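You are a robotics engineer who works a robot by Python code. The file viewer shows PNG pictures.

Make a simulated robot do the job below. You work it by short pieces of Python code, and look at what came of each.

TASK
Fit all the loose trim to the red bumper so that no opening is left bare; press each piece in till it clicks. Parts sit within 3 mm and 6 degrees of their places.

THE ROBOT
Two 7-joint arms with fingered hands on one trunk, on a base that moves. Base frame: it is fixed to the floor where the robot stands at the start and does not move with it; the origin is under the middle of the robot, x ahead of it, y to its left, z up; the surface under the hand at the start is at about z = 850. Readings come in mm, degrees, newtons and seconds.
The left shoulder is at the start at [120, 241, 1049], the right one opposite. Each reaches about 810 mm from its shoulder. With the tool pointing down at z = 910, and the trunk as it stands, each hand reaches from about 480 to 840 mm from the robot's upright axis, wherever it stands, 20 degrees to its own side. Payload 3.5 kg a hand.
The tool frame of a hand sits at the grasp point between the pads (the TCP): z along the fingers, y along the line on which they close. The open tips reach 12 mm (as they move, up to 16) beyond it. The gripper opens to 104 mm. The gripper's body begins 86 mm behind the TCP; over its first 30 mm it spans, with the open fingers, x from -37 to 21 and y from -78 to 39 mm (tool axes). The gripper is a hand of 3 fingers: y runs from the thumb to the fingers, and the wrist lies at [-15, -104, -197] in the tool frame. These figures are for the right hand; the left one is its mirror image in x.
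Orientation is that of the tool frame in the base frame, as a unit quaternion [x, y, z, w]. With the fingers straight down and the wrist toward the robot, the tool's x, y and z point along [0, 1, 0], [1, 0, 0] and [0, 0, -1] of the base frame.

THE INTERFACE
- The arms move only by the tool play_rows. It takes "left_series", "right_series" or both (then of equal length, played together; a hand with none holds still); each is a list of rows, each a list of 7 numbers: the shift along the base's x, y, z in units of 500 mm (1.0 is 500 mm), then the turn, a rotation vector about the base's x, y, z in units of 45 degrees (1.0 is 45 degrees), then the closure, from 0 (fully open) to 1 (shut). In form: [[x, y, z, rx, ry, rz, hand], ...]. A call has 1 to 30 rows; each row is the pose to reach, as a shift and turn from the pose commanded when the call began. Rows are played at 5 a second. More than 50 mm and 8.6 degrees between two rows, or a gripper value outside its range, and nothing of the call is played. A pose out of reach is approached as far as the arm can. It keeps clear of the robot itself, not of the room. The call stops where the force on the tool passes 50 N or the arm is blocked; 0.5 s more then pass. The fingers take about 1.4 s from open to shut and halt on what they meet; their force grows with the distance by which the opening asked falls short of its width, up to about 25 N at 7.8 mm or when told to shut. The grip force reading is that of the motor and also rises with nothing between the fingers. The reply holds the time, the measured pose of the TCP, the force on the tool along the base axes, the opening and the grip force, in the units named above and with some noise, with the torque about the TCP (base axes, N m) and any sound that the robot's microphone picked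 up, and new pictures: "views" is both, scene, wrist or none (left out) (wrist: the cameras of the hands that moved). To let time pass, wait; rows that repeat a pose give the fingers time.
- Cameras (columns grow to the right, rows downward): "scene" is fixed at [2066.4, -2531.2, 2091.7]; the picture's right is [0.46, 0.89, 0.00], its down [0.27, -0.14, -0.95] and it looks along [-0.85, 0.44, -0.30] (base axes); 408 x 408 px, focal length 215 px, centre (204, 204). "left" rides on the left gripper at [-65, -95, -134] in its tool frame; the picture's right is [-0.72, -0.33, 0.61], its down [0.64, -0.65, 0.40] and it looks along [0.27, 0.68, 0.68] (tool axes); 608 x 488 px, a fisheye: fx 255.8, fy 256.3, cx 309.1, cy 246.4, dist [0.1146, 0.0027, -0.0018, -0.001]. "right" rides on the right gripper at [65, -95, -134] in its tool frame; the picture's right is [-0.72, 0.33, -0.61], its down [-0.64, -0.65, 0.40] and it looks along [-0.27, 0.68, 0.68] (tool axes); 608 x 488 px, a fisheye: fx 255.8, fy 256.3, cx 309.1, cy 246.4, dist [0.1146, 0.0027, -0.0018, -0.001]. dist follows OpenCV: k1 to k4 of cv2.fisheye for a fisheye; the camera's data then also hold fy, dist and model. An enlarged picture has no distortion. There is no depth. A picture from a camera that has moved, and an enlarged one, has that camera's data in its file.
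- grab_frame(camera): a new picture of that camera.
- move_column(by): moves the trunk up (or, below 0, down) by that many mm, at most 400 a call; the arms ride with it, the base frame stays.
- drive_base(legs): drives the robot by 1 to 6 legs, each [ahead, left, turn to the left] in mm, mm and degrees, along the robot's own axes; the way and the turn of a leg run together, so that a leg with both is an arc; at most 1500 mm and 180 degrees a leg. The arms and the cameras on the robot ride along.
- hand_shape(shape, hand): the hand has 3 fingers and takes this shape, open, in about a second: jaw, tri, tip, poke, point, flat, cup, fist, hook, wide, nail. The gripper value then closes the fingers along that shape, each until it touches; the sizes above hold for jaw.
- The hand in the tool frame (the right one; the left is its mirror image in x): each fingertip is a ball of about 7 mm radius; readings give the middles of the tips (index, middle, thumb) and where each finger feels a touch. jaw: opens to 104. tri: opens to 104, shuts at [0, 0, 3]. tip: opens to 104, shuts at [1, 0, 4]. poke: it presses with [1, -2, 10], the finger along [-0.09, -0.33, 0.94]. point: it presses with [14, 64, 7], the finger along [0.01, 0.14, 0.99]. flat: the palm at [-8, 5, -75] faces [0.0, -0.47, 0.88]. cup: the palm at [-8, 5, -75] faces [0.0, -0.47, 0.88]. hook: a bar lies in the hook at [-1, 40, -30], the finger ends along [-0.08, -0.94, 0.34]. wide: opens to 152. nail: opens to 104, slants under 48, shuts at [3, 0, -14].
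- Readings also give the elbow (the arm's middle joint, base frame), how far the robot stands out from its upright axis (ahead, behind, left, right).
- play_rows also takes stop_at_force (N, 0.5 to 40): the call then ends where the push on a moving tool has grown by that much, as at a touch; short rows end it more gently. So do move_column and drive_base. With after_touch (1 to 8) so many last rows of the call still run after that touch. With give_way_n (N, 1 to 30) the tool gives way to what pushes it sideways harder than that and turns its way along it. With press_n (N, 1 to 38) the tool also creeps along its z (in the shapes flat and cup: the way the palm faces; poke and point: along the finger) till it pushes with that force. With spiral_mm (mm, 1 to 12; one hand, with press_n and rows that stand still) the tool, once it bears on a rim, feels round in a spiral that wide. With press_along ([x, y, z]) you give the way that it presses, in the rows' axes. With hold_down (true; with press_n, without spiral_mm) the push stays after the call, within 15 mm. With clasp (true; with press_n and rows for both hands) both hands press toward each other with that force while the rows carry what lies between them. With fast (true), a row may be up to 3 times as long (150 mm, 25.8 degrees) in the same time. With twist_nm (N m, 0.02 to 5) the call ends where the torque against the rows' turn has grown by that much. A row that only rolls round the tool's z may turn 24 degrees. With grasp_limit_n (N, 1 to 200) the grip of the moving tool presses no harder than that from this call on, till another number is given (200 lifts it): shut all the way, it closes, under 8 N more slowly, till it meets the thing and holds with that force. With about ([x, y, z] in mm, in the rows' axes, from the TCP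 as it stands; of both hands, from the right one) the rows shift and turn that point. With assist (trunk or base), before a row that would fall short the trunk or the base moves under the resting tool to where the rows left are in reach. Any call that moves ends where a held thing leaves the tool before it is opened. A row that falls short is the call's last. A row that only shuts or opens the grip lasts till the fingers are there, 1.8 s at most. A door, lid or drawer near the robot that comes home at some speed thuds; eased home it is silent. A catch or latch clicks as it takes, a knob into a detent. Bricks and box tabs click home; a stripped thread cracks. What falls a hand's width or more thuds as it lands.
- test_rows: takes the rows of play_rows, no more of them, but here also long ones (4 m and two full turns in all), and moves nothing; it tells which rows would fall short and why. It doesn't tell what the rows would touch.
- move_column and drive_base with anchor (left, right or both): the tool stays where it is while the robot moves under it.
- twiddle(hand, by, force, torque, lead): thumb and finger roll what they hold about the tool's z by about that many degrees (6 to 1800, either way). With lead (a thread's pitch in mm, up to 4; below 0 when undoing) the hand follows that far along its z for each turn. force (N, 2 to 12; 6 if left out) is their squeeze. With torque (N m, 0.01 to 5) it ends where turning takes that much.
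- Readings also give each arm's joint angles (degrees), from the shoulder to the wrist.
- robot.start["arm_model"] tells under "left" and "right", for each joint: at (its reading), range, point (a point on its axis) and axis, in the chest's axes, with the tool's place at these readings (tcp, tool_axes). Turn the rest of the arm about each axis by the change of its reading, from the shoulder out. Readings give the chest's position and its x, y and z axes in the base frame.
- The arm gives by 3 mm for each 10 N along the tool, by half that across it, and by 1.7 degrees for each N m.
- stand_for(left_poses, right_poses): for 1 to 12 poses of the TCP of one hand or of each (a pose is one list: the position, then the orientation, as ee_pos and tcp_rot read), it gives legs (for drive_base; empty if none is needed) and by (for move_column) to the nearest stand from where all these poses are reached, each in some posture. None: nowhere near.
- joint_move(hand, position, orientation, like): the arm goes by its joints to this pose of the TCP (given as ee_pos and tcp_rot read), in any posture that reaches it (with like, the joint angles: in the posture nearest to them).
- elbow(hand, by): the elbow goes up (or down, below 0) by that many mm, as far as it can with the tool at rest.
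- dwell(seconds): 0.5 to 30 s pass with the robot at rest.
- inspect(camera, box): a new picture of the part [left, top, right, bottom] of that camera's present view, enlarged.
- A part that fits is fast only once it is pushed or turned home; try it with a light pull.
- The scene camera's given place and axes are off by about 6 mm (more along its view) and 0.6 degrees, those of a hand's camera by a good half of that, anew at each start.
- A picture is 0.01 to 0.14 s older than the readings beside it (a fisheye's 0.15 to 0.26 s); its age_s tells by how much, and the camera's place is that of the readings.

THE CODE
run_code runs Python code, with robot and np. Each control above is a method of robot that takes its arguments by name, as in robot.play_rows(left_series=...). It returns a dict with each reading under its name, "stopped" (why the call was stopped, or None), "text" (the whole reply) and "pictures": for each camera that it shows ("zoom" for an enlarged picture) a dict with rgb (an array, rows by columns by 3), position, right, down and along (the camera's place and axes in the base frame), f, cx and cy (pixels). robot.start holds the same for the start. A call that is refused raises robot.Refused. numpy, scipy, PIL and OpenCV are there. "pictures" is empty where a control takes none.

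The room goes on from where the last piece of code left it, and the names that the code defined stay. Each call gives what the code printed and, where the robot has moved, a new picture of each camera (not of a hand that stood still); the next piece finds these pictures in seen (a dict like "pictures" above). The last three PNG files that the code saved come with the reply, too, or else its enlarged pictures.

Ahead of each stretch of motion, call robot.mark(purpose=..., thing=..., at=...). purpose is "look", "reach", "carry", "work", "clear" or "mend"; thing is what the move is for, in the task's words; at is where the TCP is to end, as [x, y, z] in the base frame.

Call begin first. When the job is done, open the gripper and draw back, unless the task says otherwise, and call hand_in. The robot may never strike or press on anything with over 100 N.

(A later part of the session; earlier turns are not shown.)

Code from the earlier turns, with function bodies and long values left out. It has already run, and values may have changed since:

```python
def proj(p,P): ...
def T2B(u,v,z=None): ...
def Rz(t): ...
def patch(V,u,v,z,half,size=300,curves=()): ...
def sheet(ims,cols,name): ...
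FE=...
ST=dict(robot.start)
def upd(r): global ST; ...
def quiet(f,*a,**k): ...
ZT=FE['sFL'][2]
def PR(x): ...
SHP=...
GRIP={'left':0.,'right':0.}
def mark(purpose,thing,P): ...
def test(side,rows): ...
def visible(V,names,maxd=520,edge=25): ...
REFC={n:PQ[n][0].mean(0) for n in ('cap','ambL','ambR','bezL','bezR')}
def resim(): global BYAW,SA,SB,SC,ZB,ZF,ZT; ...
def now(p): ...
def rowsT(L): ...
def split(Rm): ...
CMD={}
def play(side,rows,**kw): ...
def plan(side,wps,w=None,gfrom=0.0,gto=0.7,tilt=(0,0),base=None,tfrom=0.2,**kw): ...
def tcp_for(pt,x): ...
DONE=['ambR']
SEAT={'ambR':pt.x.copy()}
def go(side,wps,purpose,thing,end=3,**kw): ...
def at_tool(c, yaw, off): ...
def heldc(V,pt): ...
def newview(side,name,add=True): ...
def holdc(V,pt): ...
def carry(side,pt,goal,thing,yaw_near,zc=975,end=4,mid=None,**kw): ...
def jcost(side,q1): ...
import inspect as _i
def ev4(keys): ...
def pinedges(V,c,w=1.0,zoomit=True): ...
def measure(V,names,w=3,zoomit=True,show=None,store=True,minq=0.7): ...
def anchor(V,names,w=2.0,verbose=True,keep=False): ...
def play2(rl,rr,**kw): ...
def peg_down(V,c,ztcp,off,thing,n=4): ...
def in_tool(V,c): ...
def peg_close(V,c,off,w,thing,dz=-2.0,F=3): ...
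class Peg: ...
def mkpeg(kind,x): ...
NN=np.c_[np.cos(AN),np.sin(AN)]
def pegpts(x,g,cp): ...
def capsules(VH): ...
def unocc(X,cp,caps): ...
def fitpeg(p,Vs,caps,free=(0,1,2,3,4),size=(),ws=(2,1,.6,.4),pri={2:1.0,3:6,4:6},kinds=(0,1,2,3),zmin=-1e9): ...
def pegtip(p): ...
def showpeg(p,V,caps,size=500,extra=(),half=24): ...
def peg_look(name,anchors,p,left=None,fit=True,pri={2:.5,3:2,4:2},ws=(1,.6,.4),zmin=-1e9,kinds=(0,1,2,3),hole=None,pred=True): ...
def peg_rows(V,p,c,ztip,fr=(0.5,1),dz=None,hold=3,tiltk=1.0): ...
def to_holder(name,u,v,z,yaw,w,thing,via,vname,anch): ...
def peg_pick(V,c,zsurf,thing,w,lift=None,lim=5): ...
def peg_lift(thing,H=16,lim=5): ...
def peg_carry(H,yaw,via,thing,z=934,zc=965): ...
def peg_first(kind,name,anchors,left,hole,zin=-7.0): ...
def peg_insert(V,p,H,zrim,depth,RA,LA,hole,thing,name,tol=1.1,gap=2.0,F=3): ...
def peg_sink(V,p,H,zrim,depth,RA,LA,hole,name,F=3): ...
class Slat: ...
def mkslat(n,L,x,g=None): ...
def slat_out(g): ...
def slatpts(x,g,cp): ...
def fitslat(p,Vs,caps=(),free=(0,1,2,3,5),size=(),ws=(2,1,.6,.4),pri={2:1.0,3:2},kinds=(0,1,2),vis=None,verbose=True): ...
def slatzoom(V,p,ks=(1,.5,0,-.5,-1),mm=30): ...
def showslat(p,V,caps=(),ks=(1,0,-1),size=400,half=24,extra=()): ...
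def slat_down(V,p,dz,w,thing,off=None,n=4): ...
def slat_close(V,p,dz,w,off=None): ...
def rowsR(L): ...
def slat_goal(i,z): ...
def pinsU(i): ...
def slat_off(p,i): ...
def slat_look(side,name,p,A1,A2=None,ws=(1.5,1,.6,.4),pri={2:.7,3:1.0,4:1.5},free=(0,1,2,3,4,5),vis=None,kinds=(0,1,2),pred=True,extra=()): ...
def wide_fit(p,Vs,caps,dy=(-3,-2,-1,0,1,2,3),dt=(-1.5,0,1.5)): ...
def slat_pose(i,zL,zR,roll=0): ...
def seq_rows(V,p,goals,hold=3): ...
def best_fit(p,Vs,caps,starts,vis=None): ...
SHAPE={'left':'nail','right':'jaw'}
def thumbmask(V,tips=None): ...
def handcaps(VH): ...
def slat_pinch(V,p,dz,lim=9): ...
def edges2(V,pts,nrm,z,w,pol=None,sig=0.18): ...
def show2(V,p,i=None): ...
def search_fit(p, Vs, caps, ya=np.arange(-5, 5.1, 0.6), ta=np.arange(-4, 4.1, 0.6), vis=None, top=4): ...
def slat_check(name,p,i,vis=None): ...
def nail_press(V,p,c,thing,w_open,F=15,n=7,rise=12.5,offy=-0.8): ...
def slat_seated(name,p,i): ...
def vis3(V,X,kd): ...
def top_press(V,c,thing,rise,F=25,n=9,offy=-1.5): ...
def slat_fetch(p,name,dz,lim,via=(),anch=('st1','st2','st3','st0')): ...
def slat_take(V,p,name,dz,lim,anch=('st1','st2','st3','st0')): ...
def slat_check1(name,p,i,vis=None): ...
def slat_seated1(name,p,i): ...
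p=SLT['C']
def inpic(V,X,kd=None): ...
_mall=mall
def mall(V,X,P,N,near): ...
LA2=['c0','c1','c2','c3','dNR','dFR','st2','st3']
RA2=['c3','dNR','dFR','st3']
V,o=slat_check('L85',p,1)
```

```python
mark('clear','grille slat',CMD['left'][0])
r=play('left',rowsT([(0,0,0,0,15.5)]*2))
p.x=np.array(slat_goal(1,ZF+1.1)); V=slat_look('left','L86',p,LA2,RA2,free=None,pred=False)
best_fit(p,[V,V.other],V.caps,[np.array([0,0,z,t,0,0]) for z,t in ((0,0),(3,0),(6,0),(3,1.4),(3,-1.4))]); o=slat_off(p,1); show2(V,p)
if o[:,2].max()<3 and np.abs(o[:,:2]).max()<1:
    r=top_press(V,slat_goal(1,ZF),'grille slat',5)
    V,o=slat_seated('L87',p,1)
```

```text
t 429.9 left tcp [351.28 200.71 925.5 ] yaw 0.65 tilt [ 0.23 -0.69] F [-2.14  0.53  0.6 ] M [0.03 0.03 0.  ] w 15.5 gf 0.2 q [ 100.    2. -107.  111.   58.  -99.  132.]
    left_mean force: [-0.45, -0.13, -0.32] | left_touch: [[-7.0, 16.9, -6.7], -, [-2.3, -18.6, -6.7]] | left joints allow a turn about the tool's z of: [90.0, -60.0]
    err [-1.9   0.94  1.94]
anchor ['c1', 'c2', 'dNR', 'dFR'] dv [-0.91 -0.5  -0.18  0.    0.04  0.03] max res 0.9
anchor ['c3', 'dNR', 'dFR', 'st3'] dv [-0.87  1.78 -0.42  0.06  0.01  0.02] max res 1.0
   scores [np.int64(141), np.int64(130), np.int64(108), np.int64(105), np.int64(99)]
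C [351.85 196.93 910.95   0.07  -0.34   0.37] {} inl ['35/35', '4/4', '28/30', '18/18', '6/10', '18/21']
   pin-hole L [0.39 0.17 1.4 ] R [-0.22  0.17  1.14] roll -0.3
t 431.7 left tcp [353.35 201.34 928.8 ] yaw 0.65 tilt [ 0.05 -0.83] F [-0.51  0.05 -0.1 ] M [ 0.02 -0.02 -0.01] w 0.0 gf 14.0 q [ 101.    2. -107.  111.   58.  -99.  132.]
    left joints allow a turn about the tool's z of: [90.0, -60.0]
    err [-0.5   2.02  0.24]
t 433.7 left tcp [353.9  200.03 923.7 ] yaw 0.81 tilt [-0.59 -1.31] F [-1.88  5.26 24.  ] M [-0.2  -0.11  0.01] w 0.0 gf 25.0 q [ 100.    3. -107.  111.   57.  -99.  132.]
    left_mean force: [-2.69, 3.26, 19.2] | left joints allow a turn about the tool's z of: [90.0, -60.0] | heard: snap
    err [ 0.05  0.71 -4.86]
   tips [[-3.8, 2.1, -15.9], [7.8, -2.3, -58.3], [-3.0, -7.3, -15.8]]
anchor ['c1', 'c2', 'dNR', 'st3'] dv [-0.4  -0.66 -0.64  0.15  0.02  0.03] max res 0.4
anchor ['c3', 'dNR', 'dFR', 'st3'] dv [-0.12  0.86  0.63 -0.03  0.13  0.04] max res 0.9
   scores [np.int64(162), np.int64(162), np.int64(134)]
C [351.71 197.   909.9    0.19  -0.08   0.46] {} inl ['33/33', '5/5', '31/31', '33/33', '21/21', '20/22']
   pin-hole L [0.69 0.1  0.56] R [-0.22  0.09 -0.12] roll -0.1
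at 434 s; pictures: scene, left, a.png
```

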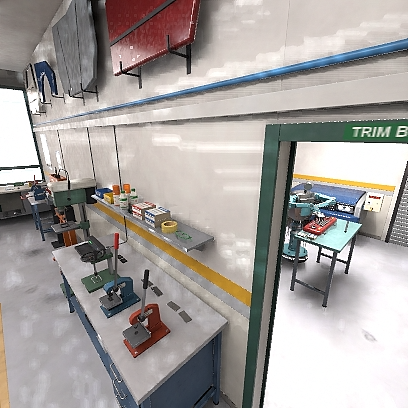

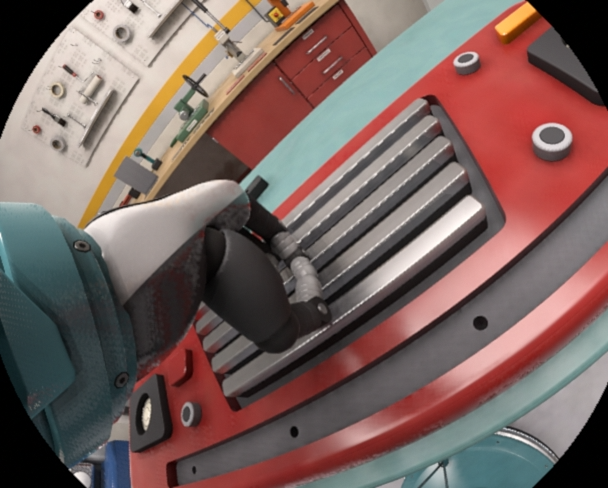

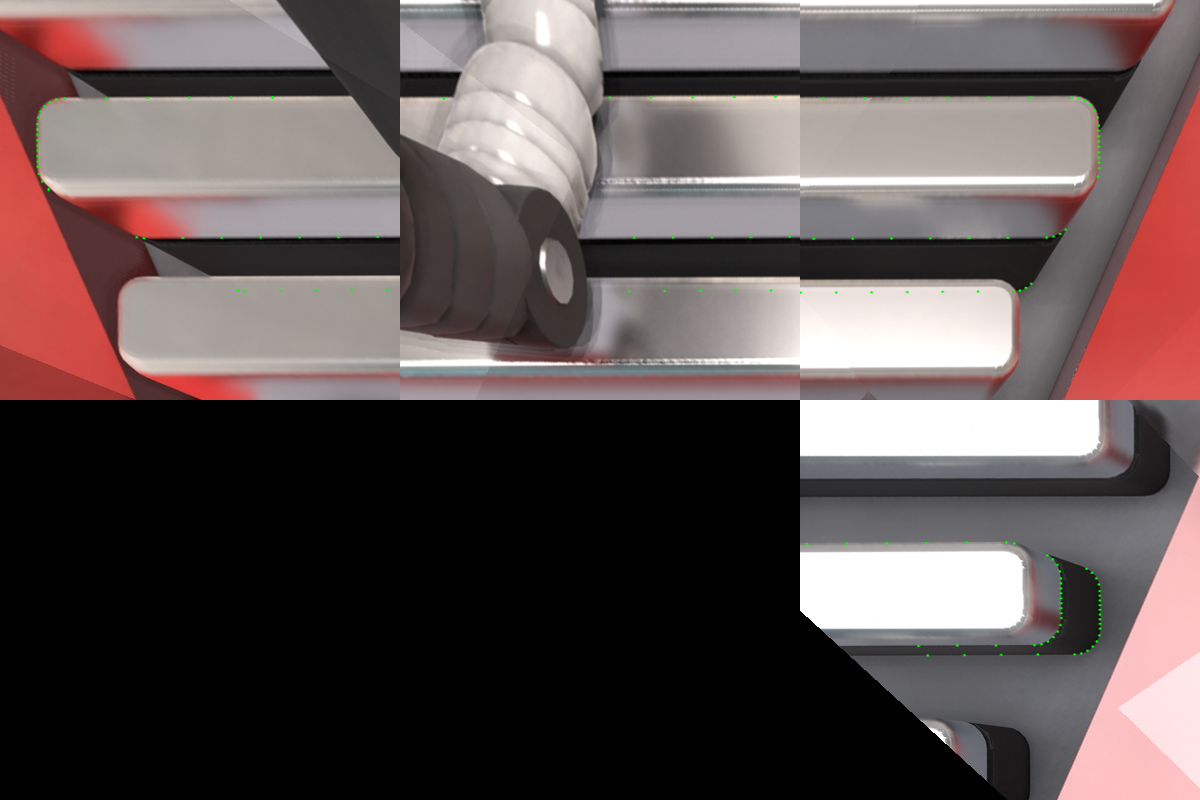

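```python
SEAT['C']=p.x.copy(); DONE.append('C')
ps=mkslat('strip',470.1,[629.5,474.2,849.8,0,0,9.6],dict(W=24.28,h=20.26,zb=0,f=0.4,fb=0.4,r=5.0))
hl=np.array([PR(ps.x).T@(np.array(FE['st%d'%i][:3])-ps.x[:3]) for i in range(4)]); print(hl)
cl_=np.array([FE['c%d'%i][:2] for i in range(4)]); print(cl_,cl_.mean(0),np.diff(cl_,axis=0),now(REFC['strip']),SHP['strip'])
_sp=slatpts
def slatpts(x,g,cp):
    X,ok,kd,n,End=_sp(x,g,cp)
    if 'holes' not in g: return X,ok,kd,n,End
    Rm=PR(x); N=NN[::4]; Hs=np.vstack([np.c_[N*3.87+[0,v],np.full(len(N),g['h'])] for v in g['holes']])@Rm.T+x[:3]; k=len(Hs)
    return np.vstack([X,Hs]),np.r_[ok,np.ones(k,bool)],np.r_[kd,np.zeros(k,int)],np.vstack([n,np.tile(N,(4,1))@Rm[:2,:2].T]),np.r_[End,np.ones(k,int)]
ps.g['holes']=[200.1,66.7,-66.7,-200.1]; p=ps
c=at_tool(p.x,9.6,(1,0)); P0=CMD['left'][0]
go('left',[(P0[0],P0[1],965,0),(c[0],c[1],965,9.6)],'reach','lower strip',end=0,w=45,gfrom=.2,gto=1)
r=upd(robot.hand_shape(shape='jaw',hand='left')); GRIP['left']=0; SHAPE['left']='jaw'
go('left',[(c[0],c[1],895,9.6)],'reach','lower strip',end=4,w=42,gfrom=0,gto=.6,acc=9)
def stripzoom(V,p):
    slatzoom(V,p,ks=(1,.86,.57,.29,0,-.29,-.57,-.86,-1),mm=28)
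V=newview('left','L88',add=False); anchor(V,visible(V,['st0','st1','st2','st3'],maxd=600)); caps=handcaps(V); caps=caps[:1]+caps[2:4]; stripzoom(V,p)
fitslat(p,[V],caps,free=(0,1,2,5),ws=(2,1,.6,.4),pri={2:.3}); print(in_tool(V,p.x)); sheet(showslat(p,V,caps,half=45,ks=(.93,0,-.93)),3,'a.png')
```

```text
[[   0.13  200.07   19.91]
 [   0.1    67.01   19.91]
 [   0.06  -67.01   19.92]
 [   0.02 -200.08   19.93]]
[[280.14 397.01]
 [280.61 264.04]
 [281.06 129.96]
 [281.54  -3.2 ]] [280.84 196.95] [[   0.47 -132.97]
 [   0.45 -134.07]
 [   0.47 -133.16]] [280.85 196.97] [[  12.63  237.1 ]
 [  12.63 -237.1 ]
 [ -12.63 -237.1 ]
 [ -12.63  237.1 ]]
t 436.7 left tcp [629.57 472.64 965.3 ] yaw 9.23 tilt [0.45 0.7 ] F [0.39 0.61 0.3 ] M [0.02 0.03 0.01] w 43.8 gf 0.0 q [ 108.   54. -111.   99.   57.  -70.   84.]
    left joints allow a turn about the tool's z of: [120.0, -100.0]
    err [-0.1  -0.58  0.3 ]
t 439.8 left tcp [629.02 473.95 893.8 ] yaw 9.29 tilt [0.45 0.7 ] F [-0.06 -0.19 -0.6 ] M [0.01 0.02 0.  ] w 41.0 gf 0.0 q [  99.   51. -113.   95.   50.  -64.   90.]
    left_mean force: [-0.12, -0.18, -0.1] | left joints allow a turn about the tool's z of: [40.0, -100.0]
    err [-0.65  0.74 -1.2 ]
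anchor ['st0', 'st2', 'st3'] dv [-0.18 -0.86  0.65 -0.   -0.01 -0.12] max res 0.2
strip [629.68 474.08 849.48   0.     0.     9.58] {} inl ['34/35', '34/37', '0/0', '67/79', '0/0', '0/0']
[-0.13  0.72 44.39]
at 440 s; pictures: scene, left, a.png
```

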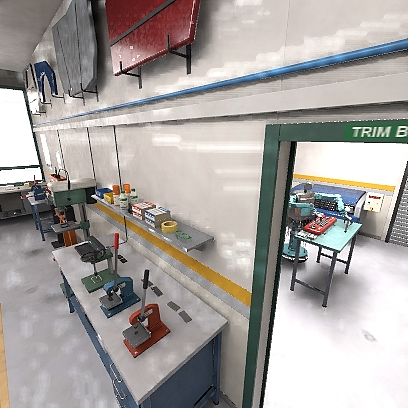

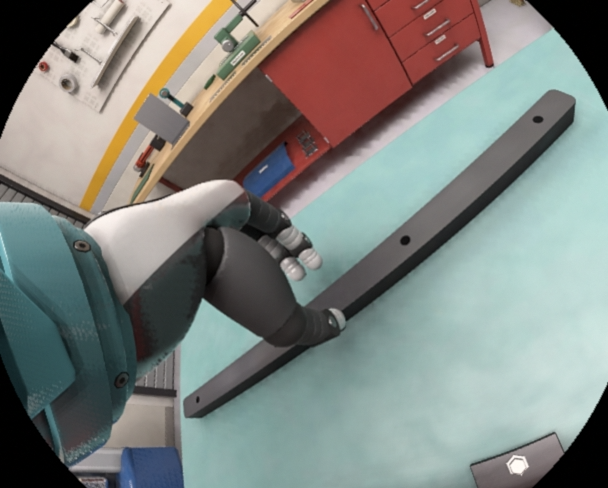

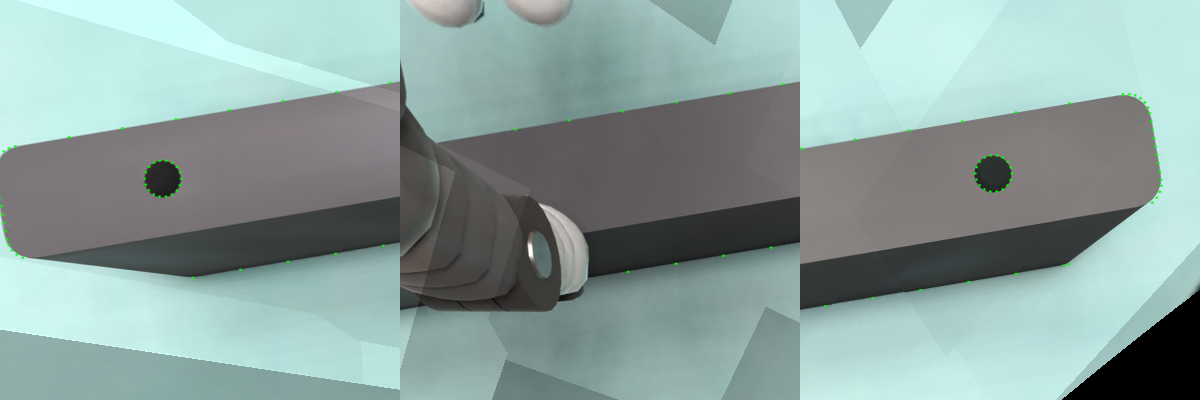

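```python
from PIL import Image
a=robot.grab_frame(camera='left')['pictures']['left']['rgb']; b=robot.grab_frame(camera='right')['pictures']['right']['rgb']
Image.fromarray(np.hstack([a,b])).save('a.png')
s=robot.inspect(camera='scene',box=[130,130,290,290])
Image.fromarray(s['pictures']['zoom']['rgb']).save('b.png')
print(s['text'][:1500])
```

```text
2.55 times; it has an f, cx and cy of its own
at 440 s; pictures: a.png, b.png
```

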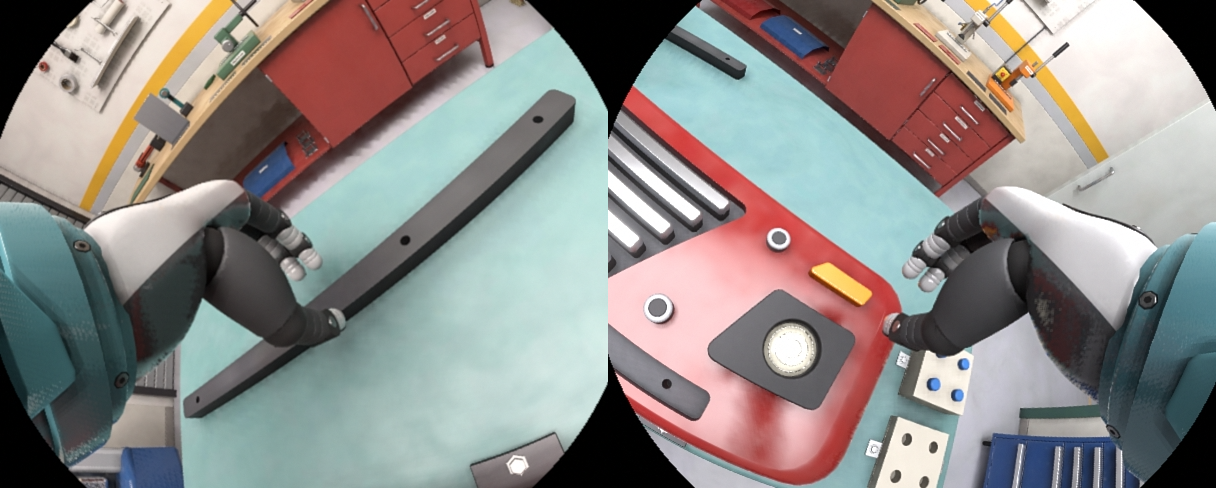

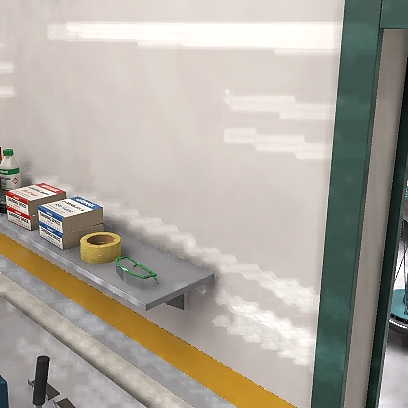

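```python
print(V.name,p is ps, CMD['left'][0], GRIP, SHAPE)
r=slat_down(V,p,-2.5,37,'lower strip')
V=newview('left','L89',add=False); anchor(V,visible(V,['st0','st1','st2','st3'])); caps=handcaps(V); V.caps=caps[:1]+caps[2:4]
stripzoom(V,p)
fitslat(p,[V],V.caps,free=(0,1,5),ws=(1.5,1,.6,.4))
print(p.x, in_tool(V,p.x[:3]+[0,0,p.h]), ST['left_fingertips'])
sheet(showslat(p,V,V.caps,half=30),3,'a.png')
```

```text
L88 True [629.67 473.21 895.  ] {'left': np.float64(0.5961538461538461), 'right': np.float64(0.7115384615384616)} {'left': 'jaw', 'right': 'jaw'}
   move [  0.35  -0.6  -26.64]
t 441.3 left tcp [630.07 472.59 868.2 ] yaw 9.39 tilt [0.61 0.69] F [0.11 0.38 0.1 ] M [-0.01 -0.01  0.  ] w 38.0 gf 0.1 q [  98.   50. -115.   93.   48.  -61.   92.]
    left_mean force: [0.17, 0.1, -0.04] | left joints allow a turn about the tool's z of: [40.0, -90.0]
    err [ 0.06 -0.02 -0.16]
anchor ['st0', 'st1', 'st2', 'st3'] dv [-0.09  0.76 -0.13 -0.09 -0.02 -0.11] max res 0.4
strip [629.68 474.13 849.48   0.     0.     9.58] {} inl ['35/35', '28/35', '0/0', '66/82', '0/0', '0/0']
[629.68 474.13 849.48   0.     0.     9.58] [ 1.62 -1.09 -1.39] [[-6.0, 26.0, 4.9], [10.9, 25.1, 3.7], [0.6, -26.8, 2.8]]
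at 441 s; pictures: scene, left, a.png
```

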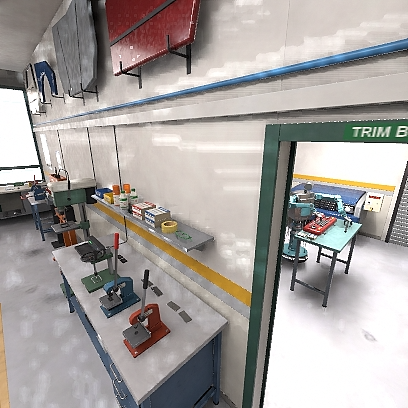

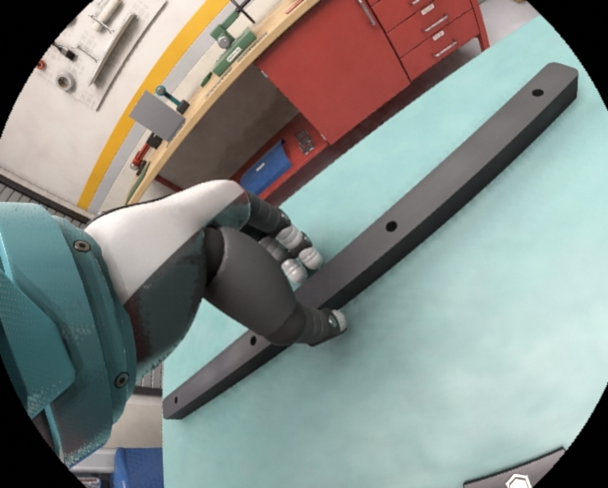

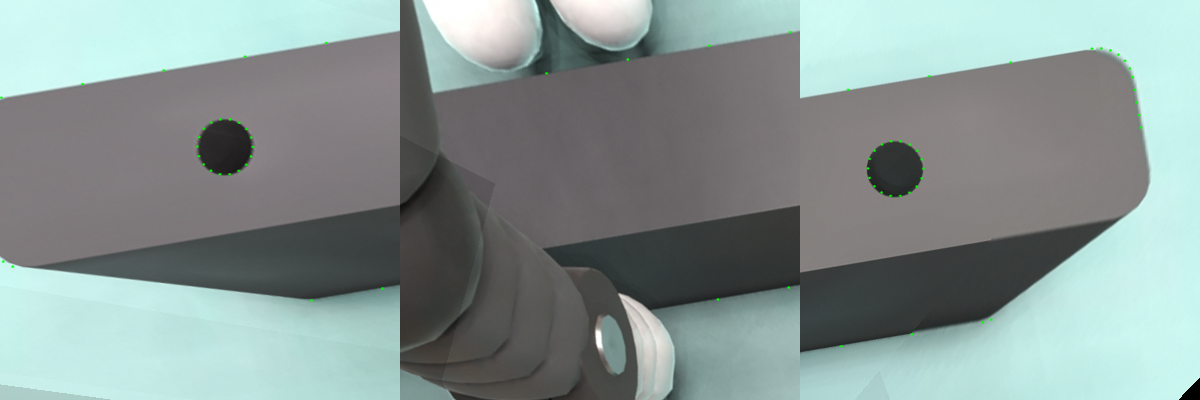

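```python
r=slat_close(V,p,-2.5,17.5)
V=newview('left','L90',add=False); anchor(V,visible(V,['st0','st1','st2','st3'])); caps=handcaps(V); V.caps=caps[:1]+caps[2:4]
stripzoom(V,p)
fitslat(p,[V],V.caps,free=(0,1,2,4,5),ws=(1.5,1,.6,.4),pri={2:.5,4:2})
print(p.x, in_tool(V,p.x[:3]+[0,0,p.h]), ST['left_fingertips'])
sheet(showslat(p,V,V.caps,half=30),3,'a.png')
```

```text
move [-1.15  0.42 -1.08] 0.11150279851731248
t 443.6 left tcp [629.22 472.53 868.3 ] yaw 9.39 tilt [0.61 0.69] F [-0.27 -1.59 -0.4 ] M [ 0.04 -0.01 -0.01] w 22.3 gf 15.9 q [  98.   50. -115.   93.   48.  -61.   92.]
    left_mean force: [-0.02, 0.02, -0.06] | left_touch: [[-5.9, 12.5, 2.7], [11.2, 12.5, 4.3], [-0.1, -11.1, 2.4]] | left joints allow a turn about the tool's z of: [40.0, -90.0]
    err [ 0.36 -0.5   1.02]
   tips [[-6.0, 18.3, 2.7], [10.8, 17.5, 3.4], [-0.9, -16.2, 1.9]]
anchor ['st0', 'st2', 'st3'] dv [ 0.59  1.04 -0.63  0.04  0.05  0.17] max res 0.4
strip [629.55 473.91 849.37   0.     0.41   9.64] {} inl ['34/35', '34/36', '0/0', '71/71', '0/2', '0/0']
[629.55 473.91 849.37   0.     0.41   9.64] [ 0.21  1.49 -2.51] [[-6.0, 18.3, 2.7], [10.8, 17.5, 3.4], [-0.9, -16.2, 1.9]]
at 444 s; pictures: scene, left, a.png
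```

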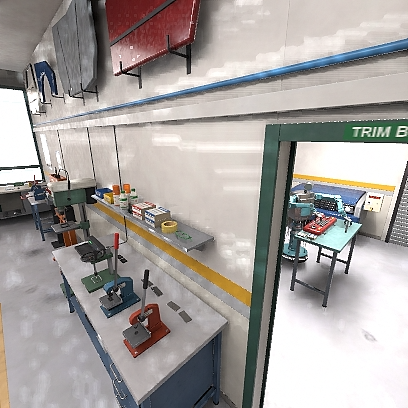

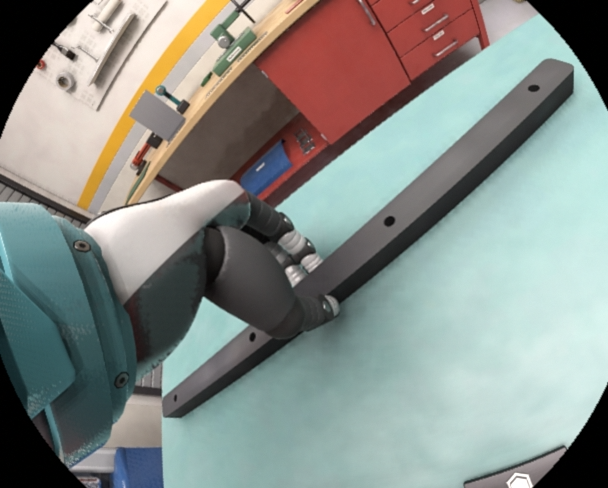

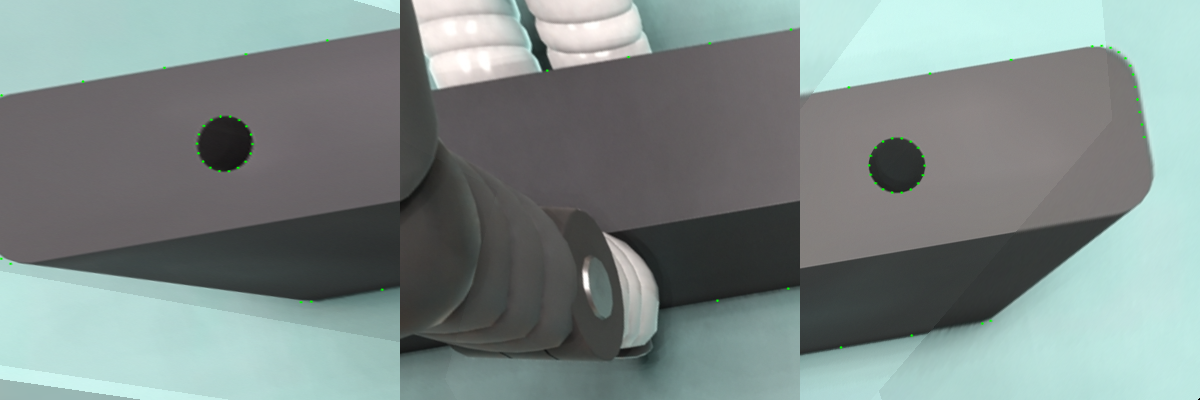

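```python
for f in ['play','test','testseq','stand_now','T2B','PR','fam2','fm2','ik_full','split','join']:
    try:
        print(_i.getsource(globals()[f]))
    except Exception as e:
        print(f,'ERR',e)
holdc(V,p)
PK=np.array([280.85,196.96])
def strip_goal(edge_in,edge_depth,roll,v=PK[1],yaw=BYAW):
    # near-bottom edge: edge_in mm inside near wall, edge_depth below rim
    a=np.radians(-roll); W2=p.g['W']/2
    return [268.3+edge_in+W2*np.cos(a),v,ZT-edge_depth+W2*np.sin(a),0,roll,yaw]
for g in (strip_goal(7,-4,-14),strip_goal(.5,3.5,-14),strip_goal(.4,6,-4)):
    Pg,Rg=tcp_for(p,g); yg,tg=split(Rg); print(Pg,yg,tg)
    P0=CMD['left'][0]
    rows=plan('left',[(P0[0],P0[1],975,9),(Pg[0],Pg[1],975,yg),(*Pg,yg)],tilt=tg,end=4); print(len(rows),test('left',rows[:30]))
```

```text
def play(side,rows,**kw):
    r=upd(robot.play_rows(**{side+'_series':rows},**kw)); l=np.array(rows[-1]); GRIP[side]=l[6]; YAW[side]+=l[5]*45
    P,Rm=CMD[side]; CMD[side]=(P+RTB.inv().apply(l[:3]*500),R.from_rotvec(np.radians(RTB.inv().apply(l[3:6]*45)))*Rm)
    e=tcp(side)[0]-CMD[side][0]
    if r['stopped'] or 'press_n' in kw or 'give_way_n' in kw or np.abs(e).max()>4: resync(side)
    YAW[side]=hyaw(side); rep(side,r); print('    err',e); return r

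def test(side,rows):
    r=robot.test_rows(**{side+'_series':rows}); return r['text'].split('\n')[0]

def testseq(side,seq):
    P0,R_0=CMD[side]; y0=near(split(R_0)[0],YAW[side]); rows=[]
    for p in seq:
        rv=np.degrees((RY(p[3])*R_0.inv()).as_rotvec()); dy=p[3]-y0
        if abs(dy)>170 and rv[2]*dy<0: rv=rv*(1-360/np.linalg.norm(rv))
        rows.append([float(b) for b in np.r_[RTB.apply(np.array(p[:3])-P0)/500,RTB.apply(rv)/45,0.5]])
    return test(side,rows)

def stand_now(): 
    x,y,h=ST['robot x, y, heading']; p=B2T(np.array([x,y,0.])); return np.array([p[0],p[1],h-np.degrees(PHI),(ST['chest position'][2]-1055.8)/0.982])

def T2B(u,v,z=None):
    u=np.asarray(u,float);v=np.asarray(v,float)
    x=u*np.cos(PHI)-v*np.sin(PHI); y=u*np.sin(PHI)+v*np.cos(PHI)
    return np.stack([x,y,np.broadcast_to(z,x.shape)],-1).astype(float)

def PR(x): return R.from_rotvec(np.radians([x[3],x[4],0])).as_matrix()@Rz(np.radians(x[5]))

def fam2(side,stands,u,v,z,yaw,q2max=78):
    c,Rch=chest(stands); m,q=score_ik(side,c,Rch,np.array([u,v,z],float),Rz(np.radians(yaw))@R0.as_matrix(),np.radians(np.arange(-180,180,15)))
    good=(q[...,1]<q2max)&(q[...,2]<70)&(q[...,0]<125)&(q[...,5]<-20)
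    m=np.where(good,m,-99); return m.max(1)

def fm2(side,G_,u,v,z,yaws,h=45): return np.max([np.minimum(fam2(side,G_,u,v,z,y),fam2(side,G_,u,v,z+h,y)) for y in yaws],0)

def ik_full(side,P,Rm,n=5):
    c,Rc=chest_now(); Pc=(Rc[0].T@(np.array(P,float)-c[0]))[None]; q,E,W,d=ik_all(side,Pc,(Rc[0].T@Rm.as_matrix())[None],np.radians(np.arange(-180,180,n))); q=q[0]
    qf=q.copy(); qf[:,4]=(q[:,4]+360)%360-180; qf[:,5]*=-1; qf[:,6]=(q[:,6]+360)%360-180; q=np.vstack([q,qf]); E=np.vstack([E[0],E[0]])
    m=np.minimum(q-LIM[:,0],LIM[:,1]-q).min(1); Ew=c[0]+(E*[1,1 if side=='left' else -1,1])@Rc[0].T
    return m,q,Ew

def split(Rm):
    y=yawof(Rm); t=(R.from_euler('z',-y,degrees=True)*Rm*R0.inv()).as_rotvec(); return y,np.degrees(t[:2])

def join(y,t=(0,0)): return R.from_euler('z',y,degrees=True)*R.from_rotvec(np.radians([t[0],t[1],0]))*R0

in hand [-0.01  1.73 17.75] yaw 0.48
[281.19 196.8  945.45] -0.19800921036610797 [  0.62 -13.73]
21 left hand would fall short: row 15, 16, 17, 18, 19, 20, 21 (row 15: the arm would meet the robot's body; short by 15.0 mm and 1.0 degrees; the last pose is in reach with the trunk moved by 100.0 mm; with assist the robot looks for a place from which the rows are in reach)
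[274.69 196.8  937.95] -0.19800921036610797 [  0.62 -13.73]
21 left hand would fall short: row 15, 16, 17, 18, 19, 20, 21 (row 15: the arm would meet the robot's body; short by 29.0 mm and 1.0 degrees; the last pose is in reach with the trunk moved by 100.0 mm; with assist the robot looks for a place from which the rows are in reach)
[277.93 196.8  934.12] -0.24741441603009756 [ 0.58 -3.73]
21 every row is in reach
at 444 s; pictures: scene
```

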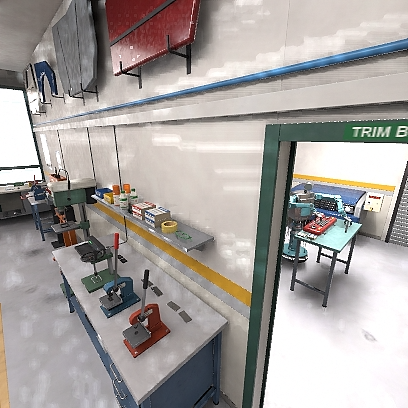

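```python
UF=293.4; UN=268.3
def strip_goal(edge_in,edge_depth,roll,v=PK[1],yaw=BYAW):
    # far-bottom edge: edge_in mm inside far wall, edge_depth below rim
    a=np.radians(roll); W2=p.g['W']/2
    return [UF-edge_in-W2*np.cos(a),v,ZT-edge_depth+W2*np.sin(a),0,roll,yaw]
for g in (strip_goal(6,-7,7),strip_goal(.5,3.5,10),strip_goal(.4,6,-3)):
    Pg,Rg=tcp_for(p,g); yg,tg=split(Rg); print(Pg,yg,tg)
    P0=CMD['left'][0]
    rows=plan('left',[(P0[0],P0[1],975,9),(Pg[0],Pg[1],975,yg),(*Pg,yg)],tilt=tg,end=4); print(len(rows),test('left',rows[:30]))
print(SHP.keys())
for k in SHP:
    if 'str' in k: print(k,SHP[k])
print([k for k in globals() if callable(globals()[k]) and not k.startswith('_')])
```

```text
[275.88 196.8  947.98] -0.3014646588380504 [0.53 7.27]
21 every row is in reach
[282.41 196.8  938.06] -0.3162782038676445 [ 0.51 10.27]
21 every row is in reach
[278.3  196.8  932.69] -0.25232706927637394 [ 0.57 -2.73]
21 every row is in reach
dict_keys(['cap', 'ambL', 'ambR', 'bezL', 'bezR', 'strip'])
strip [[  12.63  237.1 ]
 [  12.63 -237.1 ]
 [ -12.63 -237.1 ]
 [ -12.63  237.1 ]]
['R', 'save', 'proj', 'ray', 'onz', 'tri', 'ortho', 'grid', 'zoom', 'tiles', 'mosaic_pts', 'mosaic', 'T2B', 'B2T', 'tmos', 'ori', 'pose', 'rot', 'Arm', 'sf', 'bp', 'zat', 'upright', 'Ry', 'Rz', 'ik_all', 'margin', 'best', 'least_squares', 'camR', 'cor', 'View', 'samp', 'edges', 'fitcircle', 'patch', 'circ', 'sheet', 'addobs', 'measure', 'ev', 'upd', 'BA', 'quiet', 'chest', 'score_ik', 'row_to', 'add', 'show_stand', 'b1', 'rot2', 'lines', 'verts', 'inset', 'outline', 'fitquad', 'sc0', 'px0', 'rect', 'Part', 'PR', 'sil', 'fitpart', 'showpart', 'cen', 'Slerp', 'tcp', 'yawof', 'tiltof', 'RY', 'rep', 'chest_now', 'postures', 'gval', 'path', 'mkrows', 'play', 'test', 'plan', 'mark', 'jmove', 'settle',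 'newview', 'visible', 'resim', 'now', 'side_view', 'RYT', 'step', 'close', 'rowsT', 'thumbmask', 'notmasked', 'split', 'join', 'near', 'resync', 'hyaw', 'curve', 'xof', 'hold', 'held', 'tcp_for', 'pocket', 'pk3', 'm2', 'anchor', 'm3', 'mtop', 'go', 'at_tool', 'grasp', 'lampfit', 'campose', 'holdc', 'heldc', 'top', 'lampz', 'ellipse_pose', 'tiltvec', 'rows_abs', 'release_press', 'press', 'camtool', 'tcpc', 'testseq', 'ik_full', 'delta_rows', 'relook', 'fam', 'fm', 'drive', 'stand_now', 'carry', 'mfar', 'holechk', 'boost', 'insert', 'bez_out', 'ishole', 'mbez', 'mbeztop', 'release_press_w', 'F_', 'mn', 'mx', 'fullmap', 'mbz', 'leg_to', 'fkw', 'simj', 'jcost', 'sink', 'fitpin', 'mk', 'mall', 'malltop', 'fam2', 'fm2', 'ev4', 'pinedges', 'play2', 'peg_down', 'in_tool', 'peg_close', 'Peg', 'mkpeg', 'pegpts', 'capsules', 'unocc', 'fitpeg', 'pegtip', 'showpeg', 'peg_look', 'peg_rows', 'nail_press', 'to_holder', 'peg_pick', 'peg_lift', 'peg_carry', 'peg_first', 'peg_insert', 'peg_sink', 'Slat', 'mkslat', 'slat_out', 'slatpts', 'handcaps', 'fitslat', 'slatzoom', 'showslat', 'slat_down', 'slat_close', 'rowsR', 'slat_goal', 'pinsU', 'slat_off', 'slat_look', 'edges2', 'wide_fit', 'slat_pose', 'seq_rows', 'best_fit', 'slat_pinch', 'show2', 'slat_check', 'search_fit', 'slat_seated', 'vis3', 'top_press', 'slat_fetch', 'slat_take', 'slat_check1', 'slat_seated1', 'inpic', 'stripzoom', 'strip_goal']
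at 444 s; pictures: scene
```

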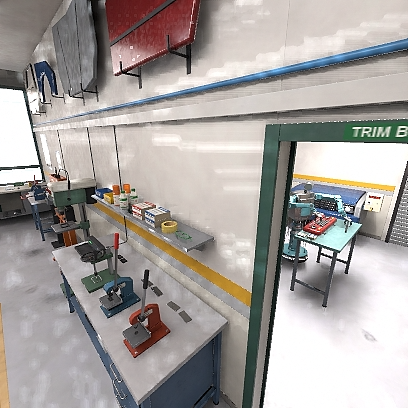

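```python
W_=newview('right','R91',add=False); W_.own=False; anchor(W_,visible(W_,['c2','c3','dNR','dFR']))
for c in ([281.6,-30,ZT],[281.5,10,ZT],[281.4,50,ZT]): W_.zoom(np.array(c,float),30)
def rrect(c,W,L,r,yaw,z,n=40):
    pts=[]
    for k,(sx,sy) in enumerate(((1,1),(-1,1),(-1,-1),(1,-1))):
        for a in np.radians(np.linspace(90*k,90*k+90,8)): pts.append([sx*(W/2-r)+r*np.cos(a),sy*(L/2-r)+r*np.sin(a)])
    for s in (1,-1):
        for y in np.arange(-L/2+r,L/2-r,4): pts.append([s*W/2,y])
        for x in np.arange(-W/2+r,W/2-r,2): pts.append([x,s*L/2])
    P=np.array(pts)@Rz(np.radians(yaw))[:2,:2].T+c; return np.c_[P,np.full(len(P),z)]
PO=rrect(PK,25.1,471,6.5,BYAW,ZT)
sheet([patch(W_,281.6,-25,ZT,22,600,[PO]),patch(W_,281.4,30,ZT,22,600,[PO])],2,'a.png')
```

```text
anchor ['c3', 'dNR', 'dFR'] dv [ 0.29 -0.23 -0.36 -0.    0.01  0.02] max res 0.3
at 444 s; pictures: a.png
```

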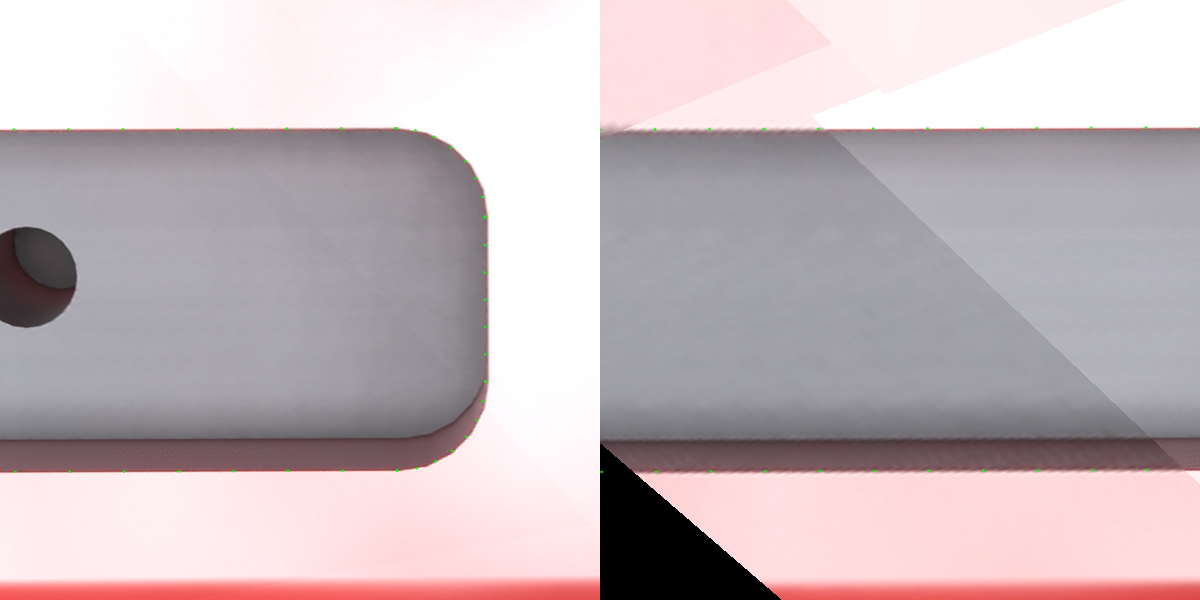

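```python
PO=rrect(PK,25.1,471.2,6.5,BYAW,ZT)
Pg,Rg=tcp_for(p,strip_goal(6,-7,8)); yg,tg=split(Rg); P0=CMD['left'][0]
r=go('left',[(P0[0],P0[1],972,9),(Pg[0]+8,Pg[1]+5,972,yg+.3),(*Pg,yg)],'carry','lower strip',tilt=tg,end=4,acc=5)
LA3=['dNL','dNR','dFR','dFL']; RA3=['dNR','dFR']
V=newview('left','L92',add=False); print(visible(V,LA3)); anchor(V,visible(V,LA3)); caps=handcaps(V); V.caps=caps[:1]+caps[2:4]
print(heldc(V,p)); stripzoom(V,p)
W_=newview('right','R92',add=False); W_.own=False; anchor(W_,visible(W_,RA3)); slatzoom(W_,p,ks=(-.5,-.7,-.86,-1),mm=30); V.other=W_
sheet(showslat(p,V,V.caps,half=30,extra=[PO])+showslat(p,W_,V.caps,ks=(-.5,-.75,-1),half=30,extra=[PO]),3,'a.png')
print(ST['left_fingertips'])
```

```text
t 448.9 left tcp [277.08 197.89 946.3 ] yaw -0.45 tilt [0.72 8.63] F [-0.57  0.17 -1.3 ] M [-0.02 -0.02  0.02] w 22.2 gf 15.6 q [ 102.   -2. -101.  115.   71.  -99.  137.]
    left_mean force: [0.09, 0.07, -1.29] | left_touch: [[-5.9, 12.9, 3.4], [11.4, 13.0, 3.1], [0.0, -10.9, 1.3]] | left joints allow a turn about the tool's z of: [90.0, -50.0]
    err [ 0.86  1.08 -1.88]
['dNL', 'dNR', 'dFR', 'dFL']
anchor ['dNL', 'dNR', 'dFR'] dv [-0.67 -0.19 -0.15  0.   -0.01 -0.05] max res 0.4
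[275.89 198.03 928.29   0.26   8.3    0.15]
anchor ['dNR', 'dFR'] dv [ 0.3  -0.19 -0.38 -0.01  0.01  0.03] max res 0.2
[[-6.0, 18.3, 2.7], [11.3, 18.5, 3.0], [0.5, -16.0, 2.3]]
at 449 s; pictures: scene, left, a.png
```

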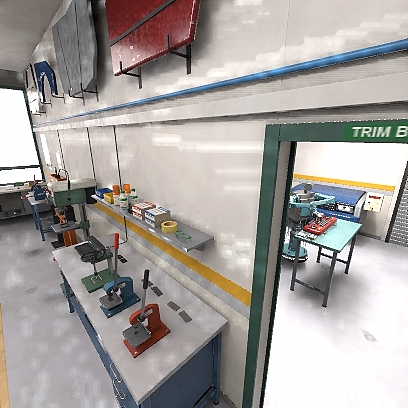

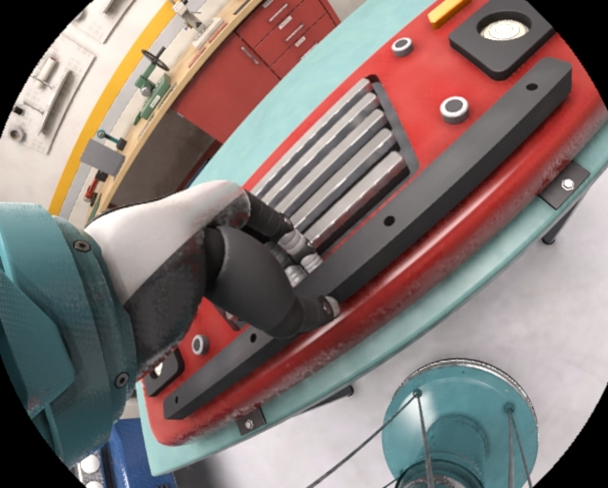

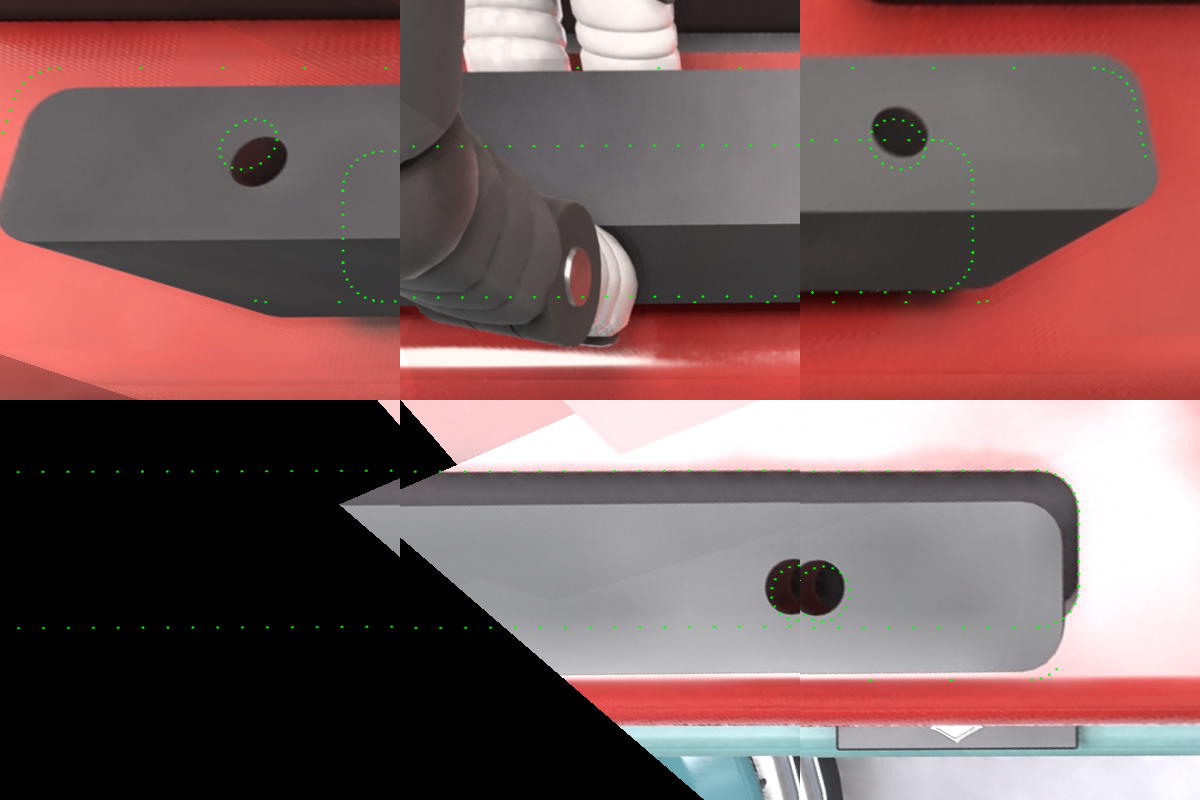

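```python
p.g['holes']=[200.08,67.0,-67.0,-200.08]; p.g['r']=6.1
p.x=p.x+[0,0,0,0,0,.6]
fitslat(p,[V,W_],V.caps,free=(0,1,2,3,5),ws=(2.5,1.5,1),pri={2:1})
fitslat(p,[V,W_],V.caps,free=(0,1,2,3,4,5),ws=(1,.6,.4),pri={2:1,4:2})
def strip_rep(p):
    Rm=PR(p.x); W2=p.g['W']/2; L2=p.g['L']/2; Q=Rz(np.radians(BYAW))
    for s,k in (('L',1),('R',-1)):
        f=Q.T@(p.x[:3]+Rm@[W2,k*(L2-6),0]-np.r_[PK,ZT]); n=Q.T@(p.x[:3]+Rm@[-W2,k*(L2-6),0]-np.r_[PK,ZT]); e=Q.T@(p.x[:3]+Rm@[0,k*L2,0]-np.r_[PK,ZT])
        print('   %s far edge: gap %.2f z %.2f | near edge: gap %.2f z %.2f | end gap %.2f'%(s,12.55-f[0],f[2],n[0]+12.55,n[2],235.6-k*e[1]))
    print('   roll %.1f'%p.x[4])
strip_rep(p)
sheet(showslat(p,V,V.caps,half=30,extra=[PO])+showslat(p,W_,V.caps,ks=(-.5,-.75,-1),half=30,extra=[PO]),3,'a.png')
holdc(V,p)
```

```text
strip [275.51 198.38 928.29  -0.08   8.3    0.56] {} inl ['38/38', '2/6', '0/0', '98/111', '1/2', '0/0']
strip [275.52 198.37 928.28  -0.08   8.28   0.56] {} inl ['37/37', '2/3', '0/0', '97/111', '1/2', '0/0']
   L far edge: gap 7.26 z 4.84 | near edge: gap -6.19 z 8.34 | end gap -0.87
   R far edge: gap 4.47 z 4.86 | near edge: gap -3.39 z 8.36 | end gap 1.98
   roll 8.3
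in hand [ 0.32  1.36 17.82] yaw 0.93
at 449 s; pictures: a.png
```

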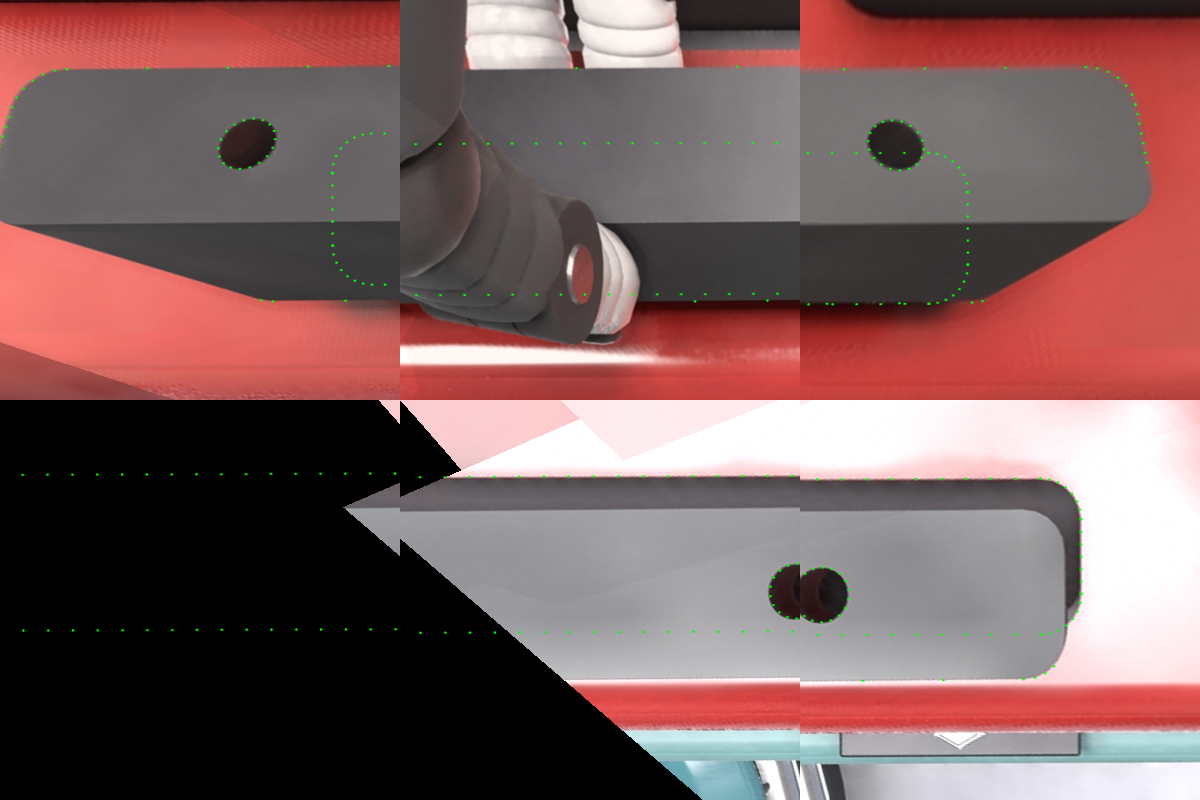

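```python
def strip_look(name,ws=(2,1.2),pred=True,freeroll=True):
    V=newview('left',name,add=False); anchor(V,visible(V,LA3)); caps=handcaps(V); V.caps=caps[:1]+caps[2:4]
    if pred: print('   pred',heldc(V,p))
    stripzoom(V,p)
    W_=newview('right',name+'o',add=False); W_.own=False; anchor(W_,visible(W_,RA3)); slatzoom(W_,p,ks=(-.7,-.86,-1),mm=30); V.other=W_
    quiet(fitslat,p,[V,W_],V.caps,free=(0,1,2,3,5),ws=ws,pri={2:1})
    fitslat(p,[V,W_],V.caps,free=(0,1,2,3,4,5),ws=(1,.6,.4),pri={2:1,4:2}); strip_rep(p)
    sheet(showslat(p,V,V.caps,half=30,extra=[PO])+[patch(V,281,100,ZT,30,400,[PO]),patch(W_,281.5,10,ZT,25,400,[PO])]+showslat(p,W_,V.caps,ks=(-1,),half=22,extra=[PO]),3,'a.png')
    print('   tips',ST['left_fingertips']); return V
g1=strip_goal(3.2,-1.5,8.3); g2=strip_goal(3.0,0.5,8.3); g3=strip_goal(2.8,2.2,8.3)
rows=seq_rows(V,p,[g1,g2,g3],hold=4)
mark('carry','lower strip',tcp_for(p,g3)[0])
r=play('left',rows,stop_at_force=3)
V=strip_look('L93')
```

```text
in hand [ 0.32  1.36 17.82] yaw 0.93
   delta [ 2.67 -1.43 -3.35] [ 0.03  0.02 -0.35]
   delta [ 2.87 -1.43 -5.35] [ 0.03  0.02 -0.35]
   delta [ 3.07 -1.43 -7.05] [ 0.03  0.02 -0.35]
t 450.5 left tcp [279.18 196.53 939.4 ] yaw -1.03 tilt [0.93 8.61] F [-0.07  0.12 -2.2 ] M [-0.01  0.01  0.  ] w 22.2 gf 15.7 q [ 101.   -2. -101.  114.   69.  -99.  136.]
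    left_mean force: [0.19, 0.29, -1.56] | left_touch: [[-6.7, 13.3, 2.4], [11.1, 13.2, 3.2], [-0.1, -11.3, 1.5]] | left joints allow a turn about the tool's z of: [90.0, -50.0]
    err [-0.11  1.15 -1.73]
anchor ['dNL'] dv [-0.14 -0.71  0.22  0.04 -0.    0.02] max res 0.1
   pred [278.21 197.06 920.93  -0.01   8.44  -0.04]
anchor ['dNR', 'dFR'] dv [ 0.34 -0.28 -0.38 -0.01  0.01  0.03] max res 0.2
strip [278.18 196.9  920.94   0.04   8.76  -0.02] {} inl ['38/45', '0/25', '0/0', '90/100', '0/1', '0/0']
   L far edge: gap 2.32 z -2.44 | near edge: gap -1.21 z 1.26 | end gap 0.61
   R far edge: gap 4.13 z -2.73 | near edge: gap -3.03 z 0.96 | end gap 0.50
   roll 8.8
   tips [[-6.0, 18.3, 2.7], [11.3, 18.5, 3.0], [0.5, -16.0, 2.3]]
at 451 s; pictures: scene, left, a.png
```

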